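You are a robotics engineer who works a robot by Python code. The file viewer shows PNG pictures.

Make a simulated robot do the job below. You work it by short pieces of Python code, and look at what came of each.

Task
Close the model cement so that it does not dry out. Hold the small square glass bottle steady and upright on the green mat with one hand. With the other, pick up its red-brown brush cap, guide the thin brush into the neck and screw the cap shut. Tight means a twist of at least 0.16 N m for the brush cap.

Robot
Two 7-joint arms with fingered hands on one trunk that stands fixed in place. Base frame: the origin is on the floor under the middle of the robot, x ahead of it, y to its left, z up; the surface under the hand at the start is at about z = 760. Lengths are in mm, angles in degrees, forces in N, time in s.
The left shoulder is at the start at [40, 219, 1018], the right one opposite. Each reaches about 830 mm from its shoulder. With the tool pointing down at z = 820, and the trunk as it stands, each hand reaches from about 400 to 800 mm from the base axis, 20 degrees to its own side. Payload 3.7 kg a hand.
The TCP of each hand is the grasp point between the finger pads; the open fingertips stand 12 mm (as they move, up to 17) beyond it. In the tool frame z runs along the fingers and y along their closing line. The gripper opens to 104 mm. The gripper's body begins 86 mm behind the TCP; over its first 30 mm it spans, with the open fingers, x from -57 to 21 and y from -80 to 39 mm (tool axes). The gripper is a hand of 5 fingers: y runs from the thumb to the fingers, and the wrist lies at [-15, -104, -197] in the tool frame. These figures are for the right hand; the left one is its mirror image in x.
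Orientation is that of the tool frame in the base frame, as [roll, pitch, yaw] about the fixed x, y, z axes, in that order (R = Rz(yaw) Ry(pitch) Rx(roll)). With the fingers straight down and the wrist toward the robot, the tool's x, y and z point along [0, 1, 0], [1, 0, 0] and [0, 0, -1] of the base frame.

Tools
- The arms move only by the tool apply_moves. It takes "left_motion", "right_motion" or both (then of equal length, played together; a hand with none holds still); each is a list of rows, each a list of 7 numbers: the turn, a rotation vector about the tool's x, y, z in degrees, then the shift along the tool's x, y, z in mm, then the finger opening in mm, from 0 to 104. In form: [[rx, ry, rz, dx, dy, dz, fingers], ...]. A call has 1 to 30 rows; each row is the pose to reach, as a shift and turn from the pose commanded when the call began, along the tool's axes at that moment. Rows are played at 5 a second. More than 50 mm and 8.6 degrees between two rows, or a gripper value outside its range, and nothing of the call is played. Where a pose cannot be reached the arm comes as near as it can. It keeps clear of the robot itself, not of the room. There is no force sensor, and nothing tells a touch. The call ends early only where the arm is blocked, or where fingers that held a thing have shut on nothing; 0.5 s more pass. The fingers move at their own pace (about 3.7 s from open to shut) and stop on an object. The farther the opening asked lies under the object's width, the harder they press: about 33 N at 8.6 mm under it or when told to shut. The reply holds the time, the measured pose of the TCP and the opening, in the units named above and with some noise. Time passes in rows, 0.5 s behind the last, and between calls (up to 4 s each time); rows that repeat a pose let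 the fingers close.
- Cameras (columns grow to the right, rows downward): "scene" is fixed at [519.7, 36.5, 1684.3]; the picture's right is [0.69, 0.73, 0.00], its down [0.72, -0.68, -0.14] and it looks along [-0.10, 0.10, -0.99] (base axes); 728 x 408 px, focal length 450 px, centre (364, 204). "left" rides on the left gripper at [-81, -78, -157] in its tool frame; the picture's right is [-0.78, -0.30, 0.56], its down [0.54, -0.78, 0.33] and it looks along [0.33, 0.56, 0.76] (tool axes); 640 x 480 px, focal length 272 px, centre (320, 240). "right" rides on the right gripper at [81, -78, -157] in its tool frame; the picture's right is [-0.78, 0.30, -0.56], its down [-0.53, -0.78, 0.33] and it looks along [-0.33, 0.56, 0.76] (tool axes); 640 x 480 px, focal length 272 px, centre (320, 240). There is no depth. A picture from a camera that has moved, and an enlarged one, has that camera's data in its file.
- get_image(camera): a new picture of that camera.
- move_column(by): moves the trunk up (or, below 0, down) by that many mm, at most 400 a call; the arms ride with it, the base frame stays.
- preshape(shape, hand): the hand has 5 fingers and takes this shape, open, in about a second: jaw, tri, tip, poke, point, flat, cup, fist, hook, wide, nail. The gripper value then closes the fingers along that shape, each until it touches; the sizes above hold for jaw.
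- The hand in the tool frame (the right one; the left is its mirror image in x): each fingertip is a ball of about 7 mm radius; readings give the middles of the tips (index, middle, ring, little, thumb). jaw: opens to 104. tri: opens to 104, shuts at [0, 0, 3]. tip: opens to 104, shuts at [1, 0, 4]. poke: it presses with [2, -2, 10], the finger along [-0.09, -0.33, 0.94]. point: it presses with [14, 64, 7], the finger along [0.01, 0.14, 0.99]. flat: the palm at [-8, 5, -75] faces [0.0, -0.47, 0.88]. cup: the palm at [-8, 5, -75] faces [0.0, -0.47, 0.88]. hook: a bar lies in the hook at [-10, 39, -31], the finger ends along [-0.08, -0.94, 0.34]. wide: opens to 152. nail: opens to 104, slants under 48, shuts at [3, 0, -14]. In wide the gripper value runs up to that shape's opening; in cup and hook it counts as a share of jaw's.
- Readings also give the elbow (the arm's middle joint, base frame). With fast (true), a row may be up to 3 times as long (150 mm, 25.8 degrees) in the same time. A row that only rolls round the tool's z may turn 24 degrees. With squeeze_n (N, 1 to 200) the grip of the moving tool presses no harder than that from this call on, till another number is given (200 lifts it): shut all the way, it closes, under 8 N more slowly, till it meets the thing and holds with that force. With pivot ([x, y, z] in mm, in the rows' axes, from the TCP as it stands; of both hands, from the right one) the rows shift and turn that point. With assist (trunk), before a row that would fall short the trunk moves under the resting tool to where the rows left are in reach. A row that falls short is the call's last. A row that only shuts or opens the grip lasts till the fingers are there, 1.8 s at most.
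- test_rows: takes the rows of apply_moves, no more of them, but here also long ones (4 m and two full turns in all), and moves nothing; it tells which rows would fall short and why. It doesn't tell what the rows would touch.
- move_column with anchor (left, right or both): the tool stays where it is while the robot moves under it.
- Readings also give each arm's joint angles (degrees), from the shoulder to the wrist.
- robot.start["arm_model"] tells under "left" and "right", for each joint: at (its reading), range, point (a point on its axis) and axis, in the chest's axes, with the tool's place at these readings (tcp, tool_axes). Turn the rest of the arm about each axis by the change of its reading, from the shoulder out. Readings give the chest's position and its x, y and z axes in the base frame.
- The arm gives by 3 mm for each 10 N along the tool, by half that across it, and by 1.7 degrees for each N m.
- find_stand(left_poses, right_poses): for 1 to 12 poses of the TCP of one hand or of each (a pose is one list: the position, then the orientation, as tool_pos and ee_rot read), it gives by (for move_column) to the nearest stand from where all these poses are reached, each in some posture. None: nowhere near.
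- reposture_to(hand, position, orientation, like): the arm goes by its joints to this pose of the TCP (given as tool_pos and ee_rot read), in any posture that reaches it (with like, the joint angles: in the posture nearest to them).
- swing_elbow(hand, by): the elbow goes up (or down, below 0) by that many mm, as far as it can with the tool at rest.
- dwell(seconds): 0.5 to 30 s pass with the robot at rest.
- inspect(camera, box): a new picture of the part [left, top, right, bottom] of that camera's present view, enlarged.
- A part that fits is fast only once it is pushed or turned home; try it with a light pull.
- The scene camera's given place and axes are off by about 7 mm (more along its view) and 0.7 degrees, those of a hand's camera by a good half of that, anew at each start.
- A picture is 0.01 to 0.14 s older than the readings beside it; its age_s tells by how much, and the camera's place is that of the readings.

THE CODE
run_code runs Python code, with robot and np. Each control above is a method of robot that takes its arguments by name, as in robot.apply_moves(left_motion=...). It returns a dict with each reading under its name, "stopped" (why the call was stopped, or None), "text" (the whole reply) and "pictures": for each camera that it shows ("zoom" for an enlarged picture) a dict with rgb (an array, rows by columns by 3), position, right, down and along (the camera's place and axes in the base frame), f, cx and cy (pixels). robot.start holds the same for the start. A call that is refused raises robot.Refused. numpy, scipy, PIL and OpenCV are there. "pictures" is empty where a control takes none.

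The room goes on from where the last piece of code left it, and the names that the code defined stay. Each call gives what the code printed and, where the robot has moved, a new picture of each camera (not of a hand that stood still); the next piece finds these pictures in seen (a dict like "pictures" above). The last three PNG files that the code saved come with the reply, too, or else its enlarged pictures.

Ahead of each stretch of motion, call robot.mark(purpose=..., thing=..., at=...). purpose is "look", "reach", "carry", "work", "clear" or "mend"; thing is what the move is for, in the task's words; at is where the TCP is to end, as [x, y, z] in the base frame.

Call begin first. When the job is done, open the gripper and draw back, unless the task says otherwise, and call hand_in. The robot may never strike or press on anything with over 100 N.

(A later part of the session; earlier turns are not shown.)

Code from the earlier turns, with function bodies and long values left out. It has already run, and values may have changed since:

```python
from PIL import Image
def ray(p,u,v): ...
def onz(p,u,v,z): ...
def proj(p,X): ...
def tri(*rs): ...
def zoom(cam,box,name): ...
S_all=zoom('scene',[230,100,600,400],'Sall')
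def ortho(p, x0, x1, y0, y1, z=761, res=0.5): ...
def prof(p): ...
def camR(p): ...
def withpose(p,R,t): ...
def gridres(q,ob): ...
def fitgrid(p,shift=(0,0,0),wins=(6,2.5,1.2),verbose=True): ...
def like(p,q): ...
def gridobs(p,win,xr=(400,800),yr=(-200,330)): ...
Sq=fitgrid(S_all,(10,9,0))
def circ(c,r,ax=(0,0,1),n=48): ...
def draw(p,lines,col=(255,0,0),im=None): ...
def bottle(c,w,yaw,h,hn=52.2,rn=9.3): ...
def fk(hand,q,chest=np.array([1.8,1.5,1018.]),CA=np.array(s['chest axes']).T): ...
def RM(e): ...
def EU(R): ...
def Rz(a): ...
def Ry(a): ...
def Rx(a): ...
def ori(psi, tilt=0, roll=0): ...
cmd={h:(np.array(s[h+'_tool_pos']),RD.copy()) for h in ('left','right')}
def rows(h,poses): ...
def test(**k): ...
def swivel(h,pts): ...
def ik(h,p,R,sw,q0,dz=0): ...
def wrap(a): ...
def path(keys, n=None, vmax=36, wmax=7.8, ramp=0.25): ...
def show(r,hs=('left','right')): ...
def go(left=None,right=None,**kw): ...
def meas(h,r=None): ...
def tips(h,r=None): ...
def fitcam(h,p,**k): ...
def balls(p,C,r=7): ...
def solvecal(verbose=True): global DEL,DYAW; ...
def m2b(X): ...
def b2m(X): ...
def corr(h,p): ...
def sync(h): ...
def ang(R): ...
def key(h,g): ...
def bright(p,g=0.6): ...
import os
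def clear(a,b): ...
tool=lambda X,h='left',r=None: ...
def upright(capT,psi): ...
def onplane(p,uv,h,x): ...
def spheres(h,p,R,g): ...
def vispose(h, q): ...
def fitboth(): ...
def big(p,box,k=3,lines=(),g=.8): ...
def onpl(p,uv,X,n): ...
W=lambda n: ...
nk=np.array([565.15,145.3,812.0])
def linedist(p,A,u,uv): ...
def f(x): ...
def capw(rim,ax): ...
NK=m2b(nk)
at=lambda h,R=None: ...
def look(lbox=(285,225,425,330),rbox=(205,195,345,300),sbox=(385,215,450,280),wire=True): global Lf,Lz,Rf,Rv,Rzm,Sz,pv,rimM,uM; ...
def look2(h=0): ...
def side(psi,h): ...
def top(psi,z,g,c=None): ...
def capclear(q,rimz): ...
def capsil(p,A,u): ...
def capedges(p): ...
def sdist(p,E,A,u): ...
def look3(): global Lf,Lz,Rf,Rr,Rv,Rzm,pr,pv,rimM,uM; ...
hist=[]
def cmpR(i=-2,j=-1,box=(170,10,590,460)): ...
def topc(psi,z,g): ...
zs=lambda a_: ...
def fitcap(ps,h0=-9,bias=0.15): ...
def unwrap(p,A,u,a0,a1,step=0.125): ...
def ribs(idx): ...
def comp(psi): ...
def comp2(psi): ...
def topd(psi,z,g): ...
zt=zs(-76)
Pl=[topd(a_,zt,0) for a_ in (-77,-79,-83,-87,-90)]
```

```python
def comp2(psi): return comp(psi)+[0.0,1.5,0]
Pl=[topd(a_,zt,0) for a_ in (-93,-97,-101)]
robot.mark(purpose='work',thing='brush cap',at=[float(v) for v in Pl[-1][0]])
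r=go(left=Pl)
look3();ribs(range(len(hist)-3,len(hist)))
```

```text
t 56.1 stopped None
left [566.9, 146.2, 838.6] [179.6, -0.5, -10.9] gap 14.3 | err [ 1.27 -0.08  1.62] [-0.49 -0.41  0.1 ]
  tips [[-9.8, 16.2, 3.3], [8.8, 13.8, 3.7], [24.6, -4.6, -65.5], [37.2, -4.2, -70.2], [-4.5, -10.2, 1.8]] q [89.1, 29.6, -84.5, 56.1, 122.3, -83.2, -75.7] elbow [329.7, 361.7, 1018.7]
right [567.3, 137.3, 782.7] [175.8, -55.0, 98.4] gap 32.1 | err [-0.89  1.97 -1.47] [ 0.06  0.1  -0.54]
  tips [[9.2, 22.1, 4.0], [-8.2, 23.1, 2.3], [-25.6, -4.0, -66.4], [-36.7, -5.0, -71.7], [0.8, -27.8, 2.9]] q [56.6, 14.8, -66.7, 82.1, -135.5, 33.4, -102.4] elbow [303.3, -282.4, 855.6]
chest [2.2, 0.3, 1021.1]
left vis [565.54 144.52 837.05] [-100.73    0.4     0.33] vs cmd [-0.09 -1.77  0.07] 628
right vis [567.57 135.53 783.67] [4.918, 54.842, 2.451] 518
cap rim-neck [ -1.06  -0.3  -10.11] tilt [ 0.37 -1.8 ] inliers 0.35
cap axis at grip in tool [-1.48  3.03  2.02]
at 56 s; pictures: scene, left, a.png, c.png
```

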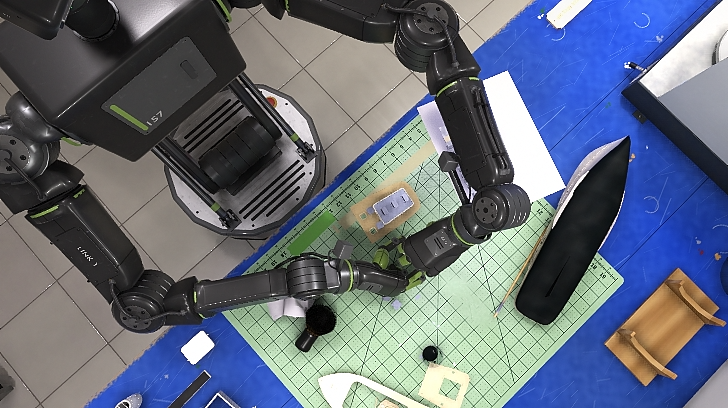

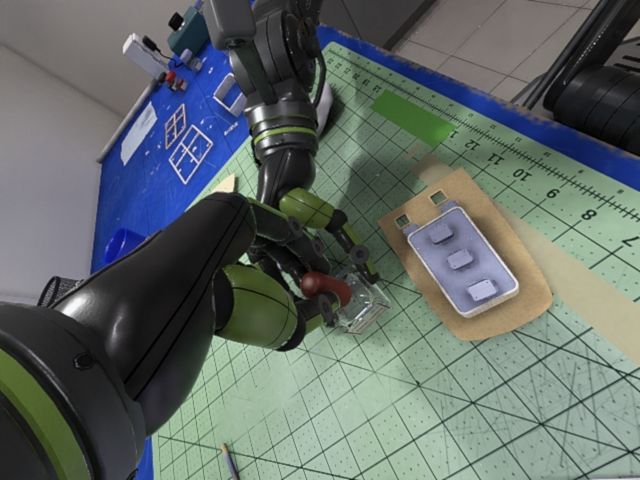

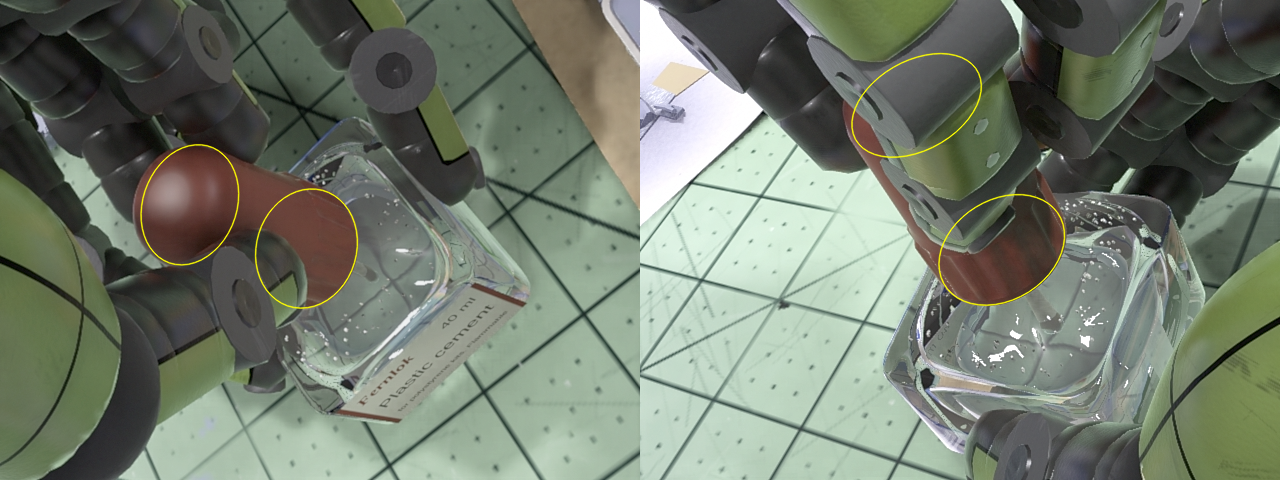

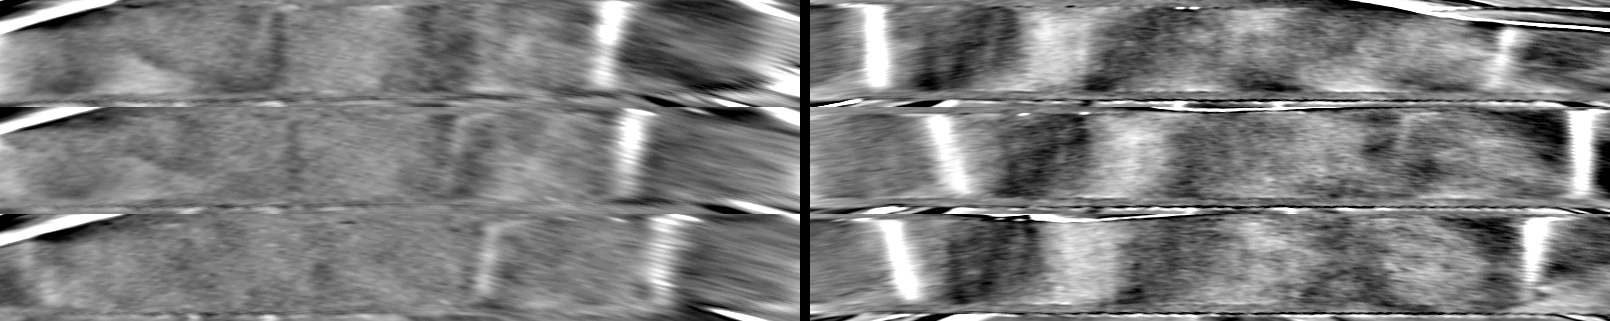

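```python
p0,R0=cmd['left'];end=np.array([530,255,945.])
p1=p0+[-0.8,-1.5,0]
Pl=[(p1,R0,34)]+path([[*p1,-101,0,0,34,0],[*(p1+[0,2,30]),-101,0,0,40,0.35],[*end,-90,0,0,80,1]],n=10,ramp=0.3)
print([clear(q,(pr,Rr,35))[0] for q in Pl],[capclear(q,NK[2]-10) for q in Pl])
robot.mark(purpose='clear',thing='brush cap',at=[float(v) for v in end])
r=go(left=Pl)
Lf,Rf=fitboth();pr,Rr=vispose('right',Rf);print('right vis',pr,np.round(ang(Rr),3).tolist())
def zoomat(cam,q,X,w):
    u,v=proj(q,X);return like(zoom(cam,[u-w,v-w*.75,u+w,v+w*.75],'t'),q)
Lz=zoomat('left',Lf,nk-[0,0,10],54);Rzm=like(zoom('right',(205,215,365,335),'t'),Rf);Sz=like(zoom('scene',(385,215,450,280),'t'),Sq);os.remove('t.png')
rimM,uM=fitcap([Lz,Rzm,Sz],-10)
Image.fromarray(np.hstack([bright(Lz,.8),bright(Rzm,.8)])).save('a.png');Image.fromarray(Sz['rgb']).save('b.png')
```

```text
[9.4, 10.4, 13.3, 19.8, 28.9, 42.3, 62.0, 87.2, 110.4, 127.9, 137.3] [5.0, 5.0, 5.3, 7.6, 15.9, 25.6, 38.8, 54.5, 76.3, 94.5, 104.2]
t 58.8 stopped None
left [529.1, 257.1, 944.2] [179.8, -0.1, -0.3] gap 80.6 | err [-0.9  2.1 -0.8] [-0.2 -0.1 -0.3]
  tips [[-9.8, 46.9, 3.9], [8.8, 47.7, 4.6], [25.3, -6.7, -56.2], [35.9, -7.9, -61.0], [-0.1, -47.4, 3.5]] q [100.0, 45.9, -82.2, 64.6, 124.8, -92.2, -65.5] elbow [271.7, 432.5, 1059.7]
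right [567.4, 137.2, 783.2] [175.9, -54.8, 98.7] gap 32.0 | err [-0.79  1.87 -0.97] [-0.14  0.12 -0.16]
  tips [[9.4, 22.1, 4.4], [-7.3, 24.4, 4.3], [-25.6, -4.0, -66.4], [-36.7, -5.0, -71.7], [-0.9, -27.3, 3.1]] q [57.4, 15.0, -67.0, 82.0, -133.7, 33.5, -103.3] elbow [304.0, -283.5, 856.3]
chest [2.5, 1.5, 1015.6]
506 med res 0.046 drot [-0.03  0.04 -0.03] dt [0.2  0.01 0.62] | in cam [ 0.05  0.02 -0.01] [-0.5  -0.09 -0.41]
685 med res 0.043 drot [ 0.02 -0.07 -0.06] dt [-0.    0.14 -0.11] | in cam [0.09 0.04 0.02] [-0.09  0.06  0.14]
right vis [567.66 135.5  784.13] [5.396, 54.788, 2.308]
cap rim-neck [ -1.02  -0.53 -10.11] tilt [0.12 0.16] inliers 0.55
at 59 s; pictures: scene, left, a.png, b.png
```

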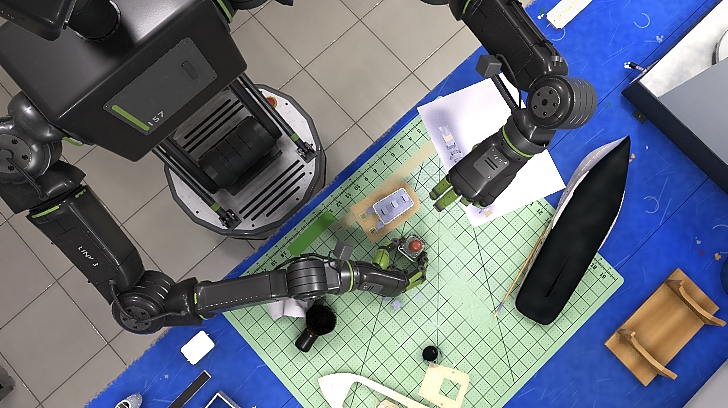

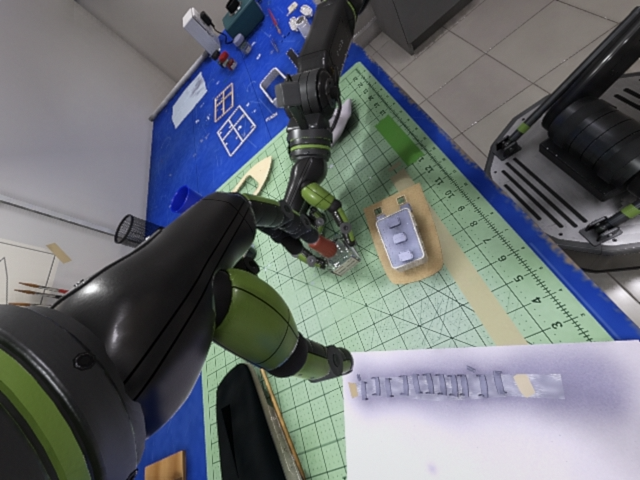

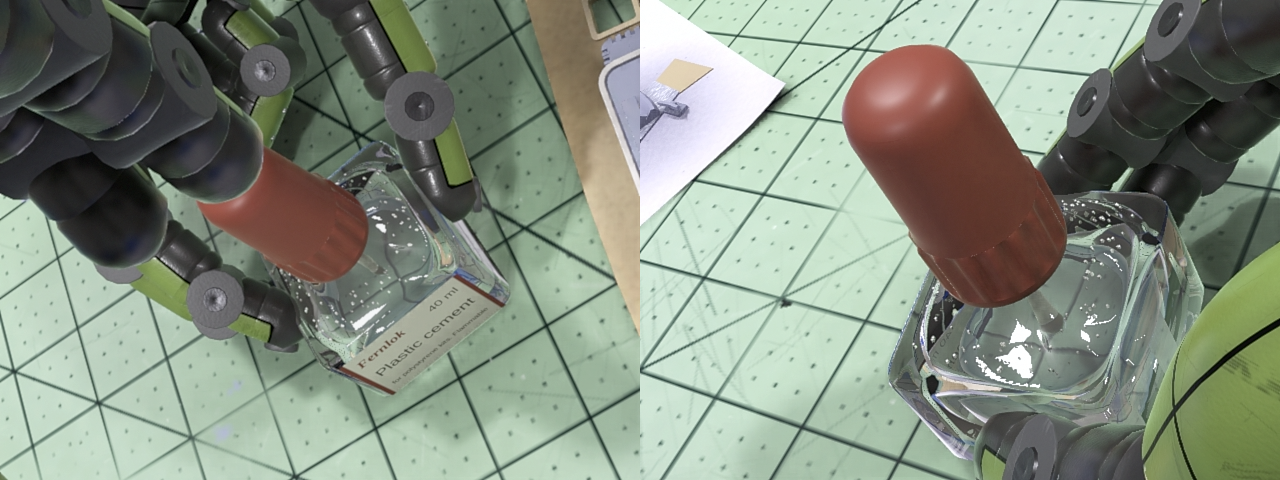

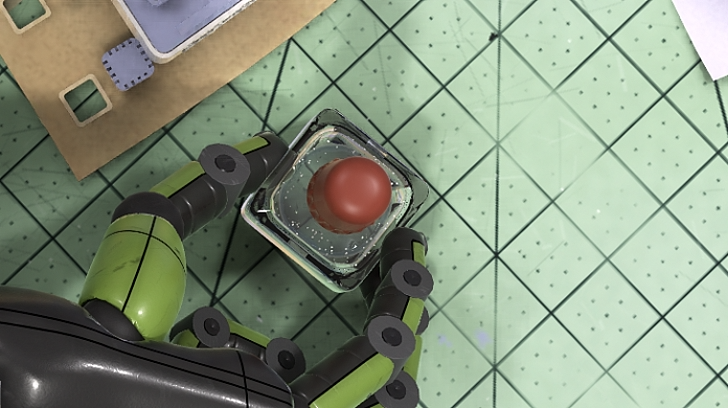

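```python
p0,R0=cmd['right'];a0=ang(R0);end=np.array([555,5,900.])
mid=p0+R0@[0,0,-35]+[0,0,5]
Pr=[(p0,R0,62)]+path([[*p0,*a0,62,0],[*mid,*a0,66,0.4],[*end,4,42,1,90,1]],n=10,ramp=0.3)
robot.mark(purpose='clear',thing='glass bottle',at=[float(v) for v in end])
r=go(right=Pr)
Lf,Rf=fitboth()
Lz=zoomat('left',Lf,nk-[0,0,10],54);Rzm=zoomat('right',Rf,nk-[0,0,10],54);Sz=like(zoom('scene',(385,215,450,280),'t'),Sq)
rimM,uM=fitcap([Lz,Rzm,Sz],-10)
S_end=zoom('scene',[230,100,600,400],'t');os.remove('t.png')
Image.fromarray(np.hstack([bright(Lz,.8),bright(Rzm,.9)])).save('a.png');Image.fromarray(np.hstack([S_all['rgb'],S_end['rgb']])).save('b.png')
```

```text
t 62.4 stopped None
left [529.5, 257.2, 943.8] [179.9, 0.0, -0.4] gap 80.7 | err [-0.5  2.2 -1.2] [-0.1  0.  -0.4]
  tips [[-9.8, 46.9, 3.9], [8.8, 47.7, 4.6], [25.3, -6.7, -56.2], [35.9, -7.9, -61.0], [-0.1, -47.4, 3.5]] q [100.0, 45.9, -82.2, 64.5, 124.7, -92.2, -65.6] elbow [270.6, 433.0, 1060.2]
right [554.4, 6.4, 901.3] [178.9, -42.2, 94.6] gap 92.5 | err [-0.6  1.4  1.3] [ 0.19  0.2  -0.14]
  tips [[8.7, 52.7, 5.2], [-8.3, 51.8, 3.1], [-25.7, -7.5, -56.2], [-35.9, -8.2, -62.1], [-0.9, -52.8, 2.5]] q [73.4, 33.9, -63.9, 100.2, -117.0, 56.1, -105.8] elbow [303.2, -379.9, 947.6]
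chest [2.2, 0.2, 1017.0]
555 med res 0.046 drot [-0.05  0.03 -0.02] dt [0.15 0.07 0.59] | in cam [ 0.06  0.01 -0.02] [-0.42 -0.06 -0.44]
945 med res 0.051 drot [-0.03  0.13  0.02] dt [-0.67 -1.03  0.35] | in cam [-0.13 -0.02  0.01] [ 0.68  0.52 -0.95]
cap rim-neck [ -0.67  -0.37 -10.24] tilt [0.11 0.27] inliers 0.52
at 62 s; pictures: scene, right, a.png, b.png
```

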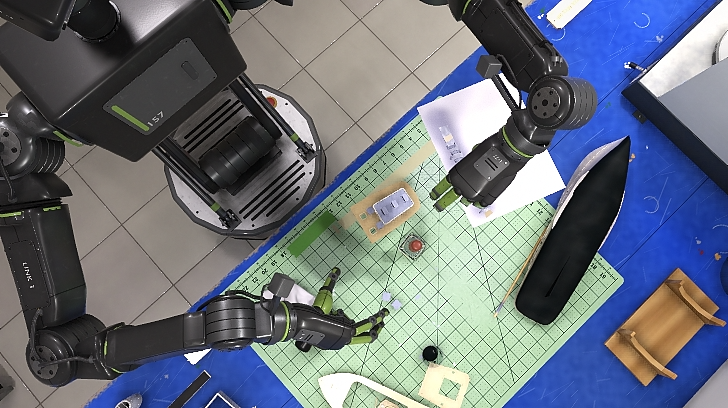

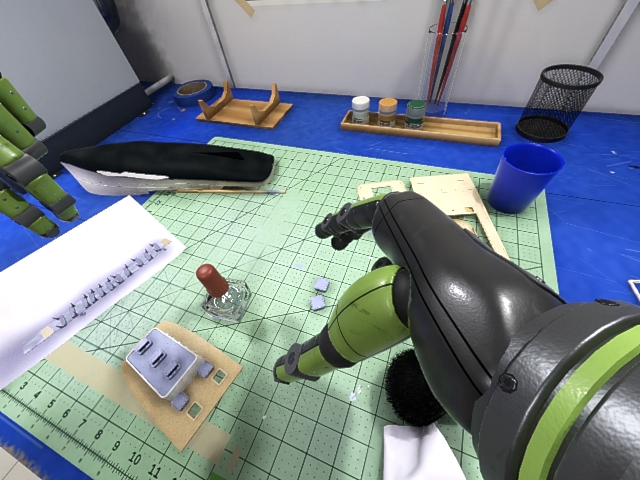

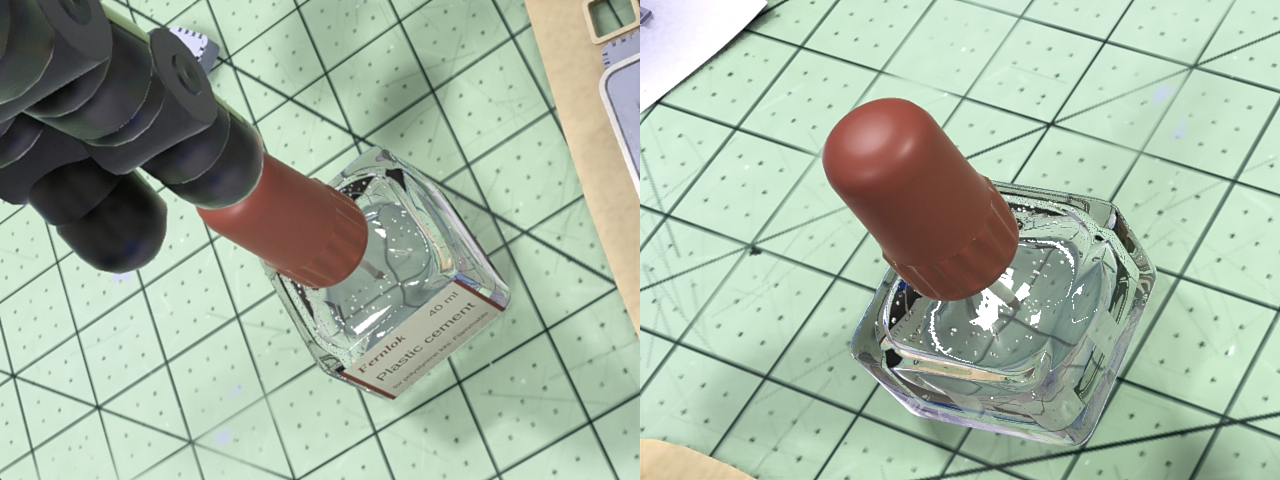

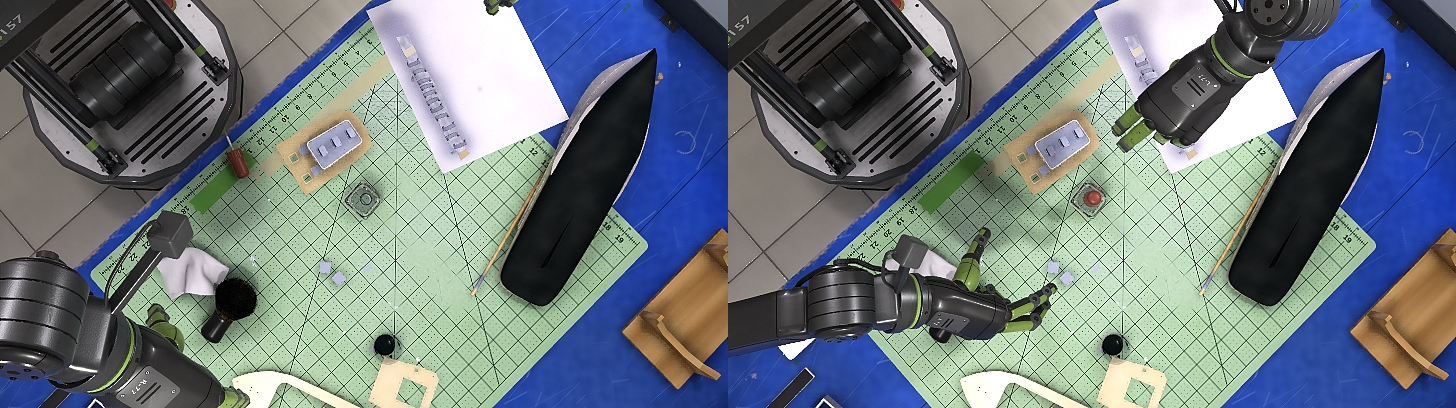

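Request:
hand_in()

```text
Handed in.
```

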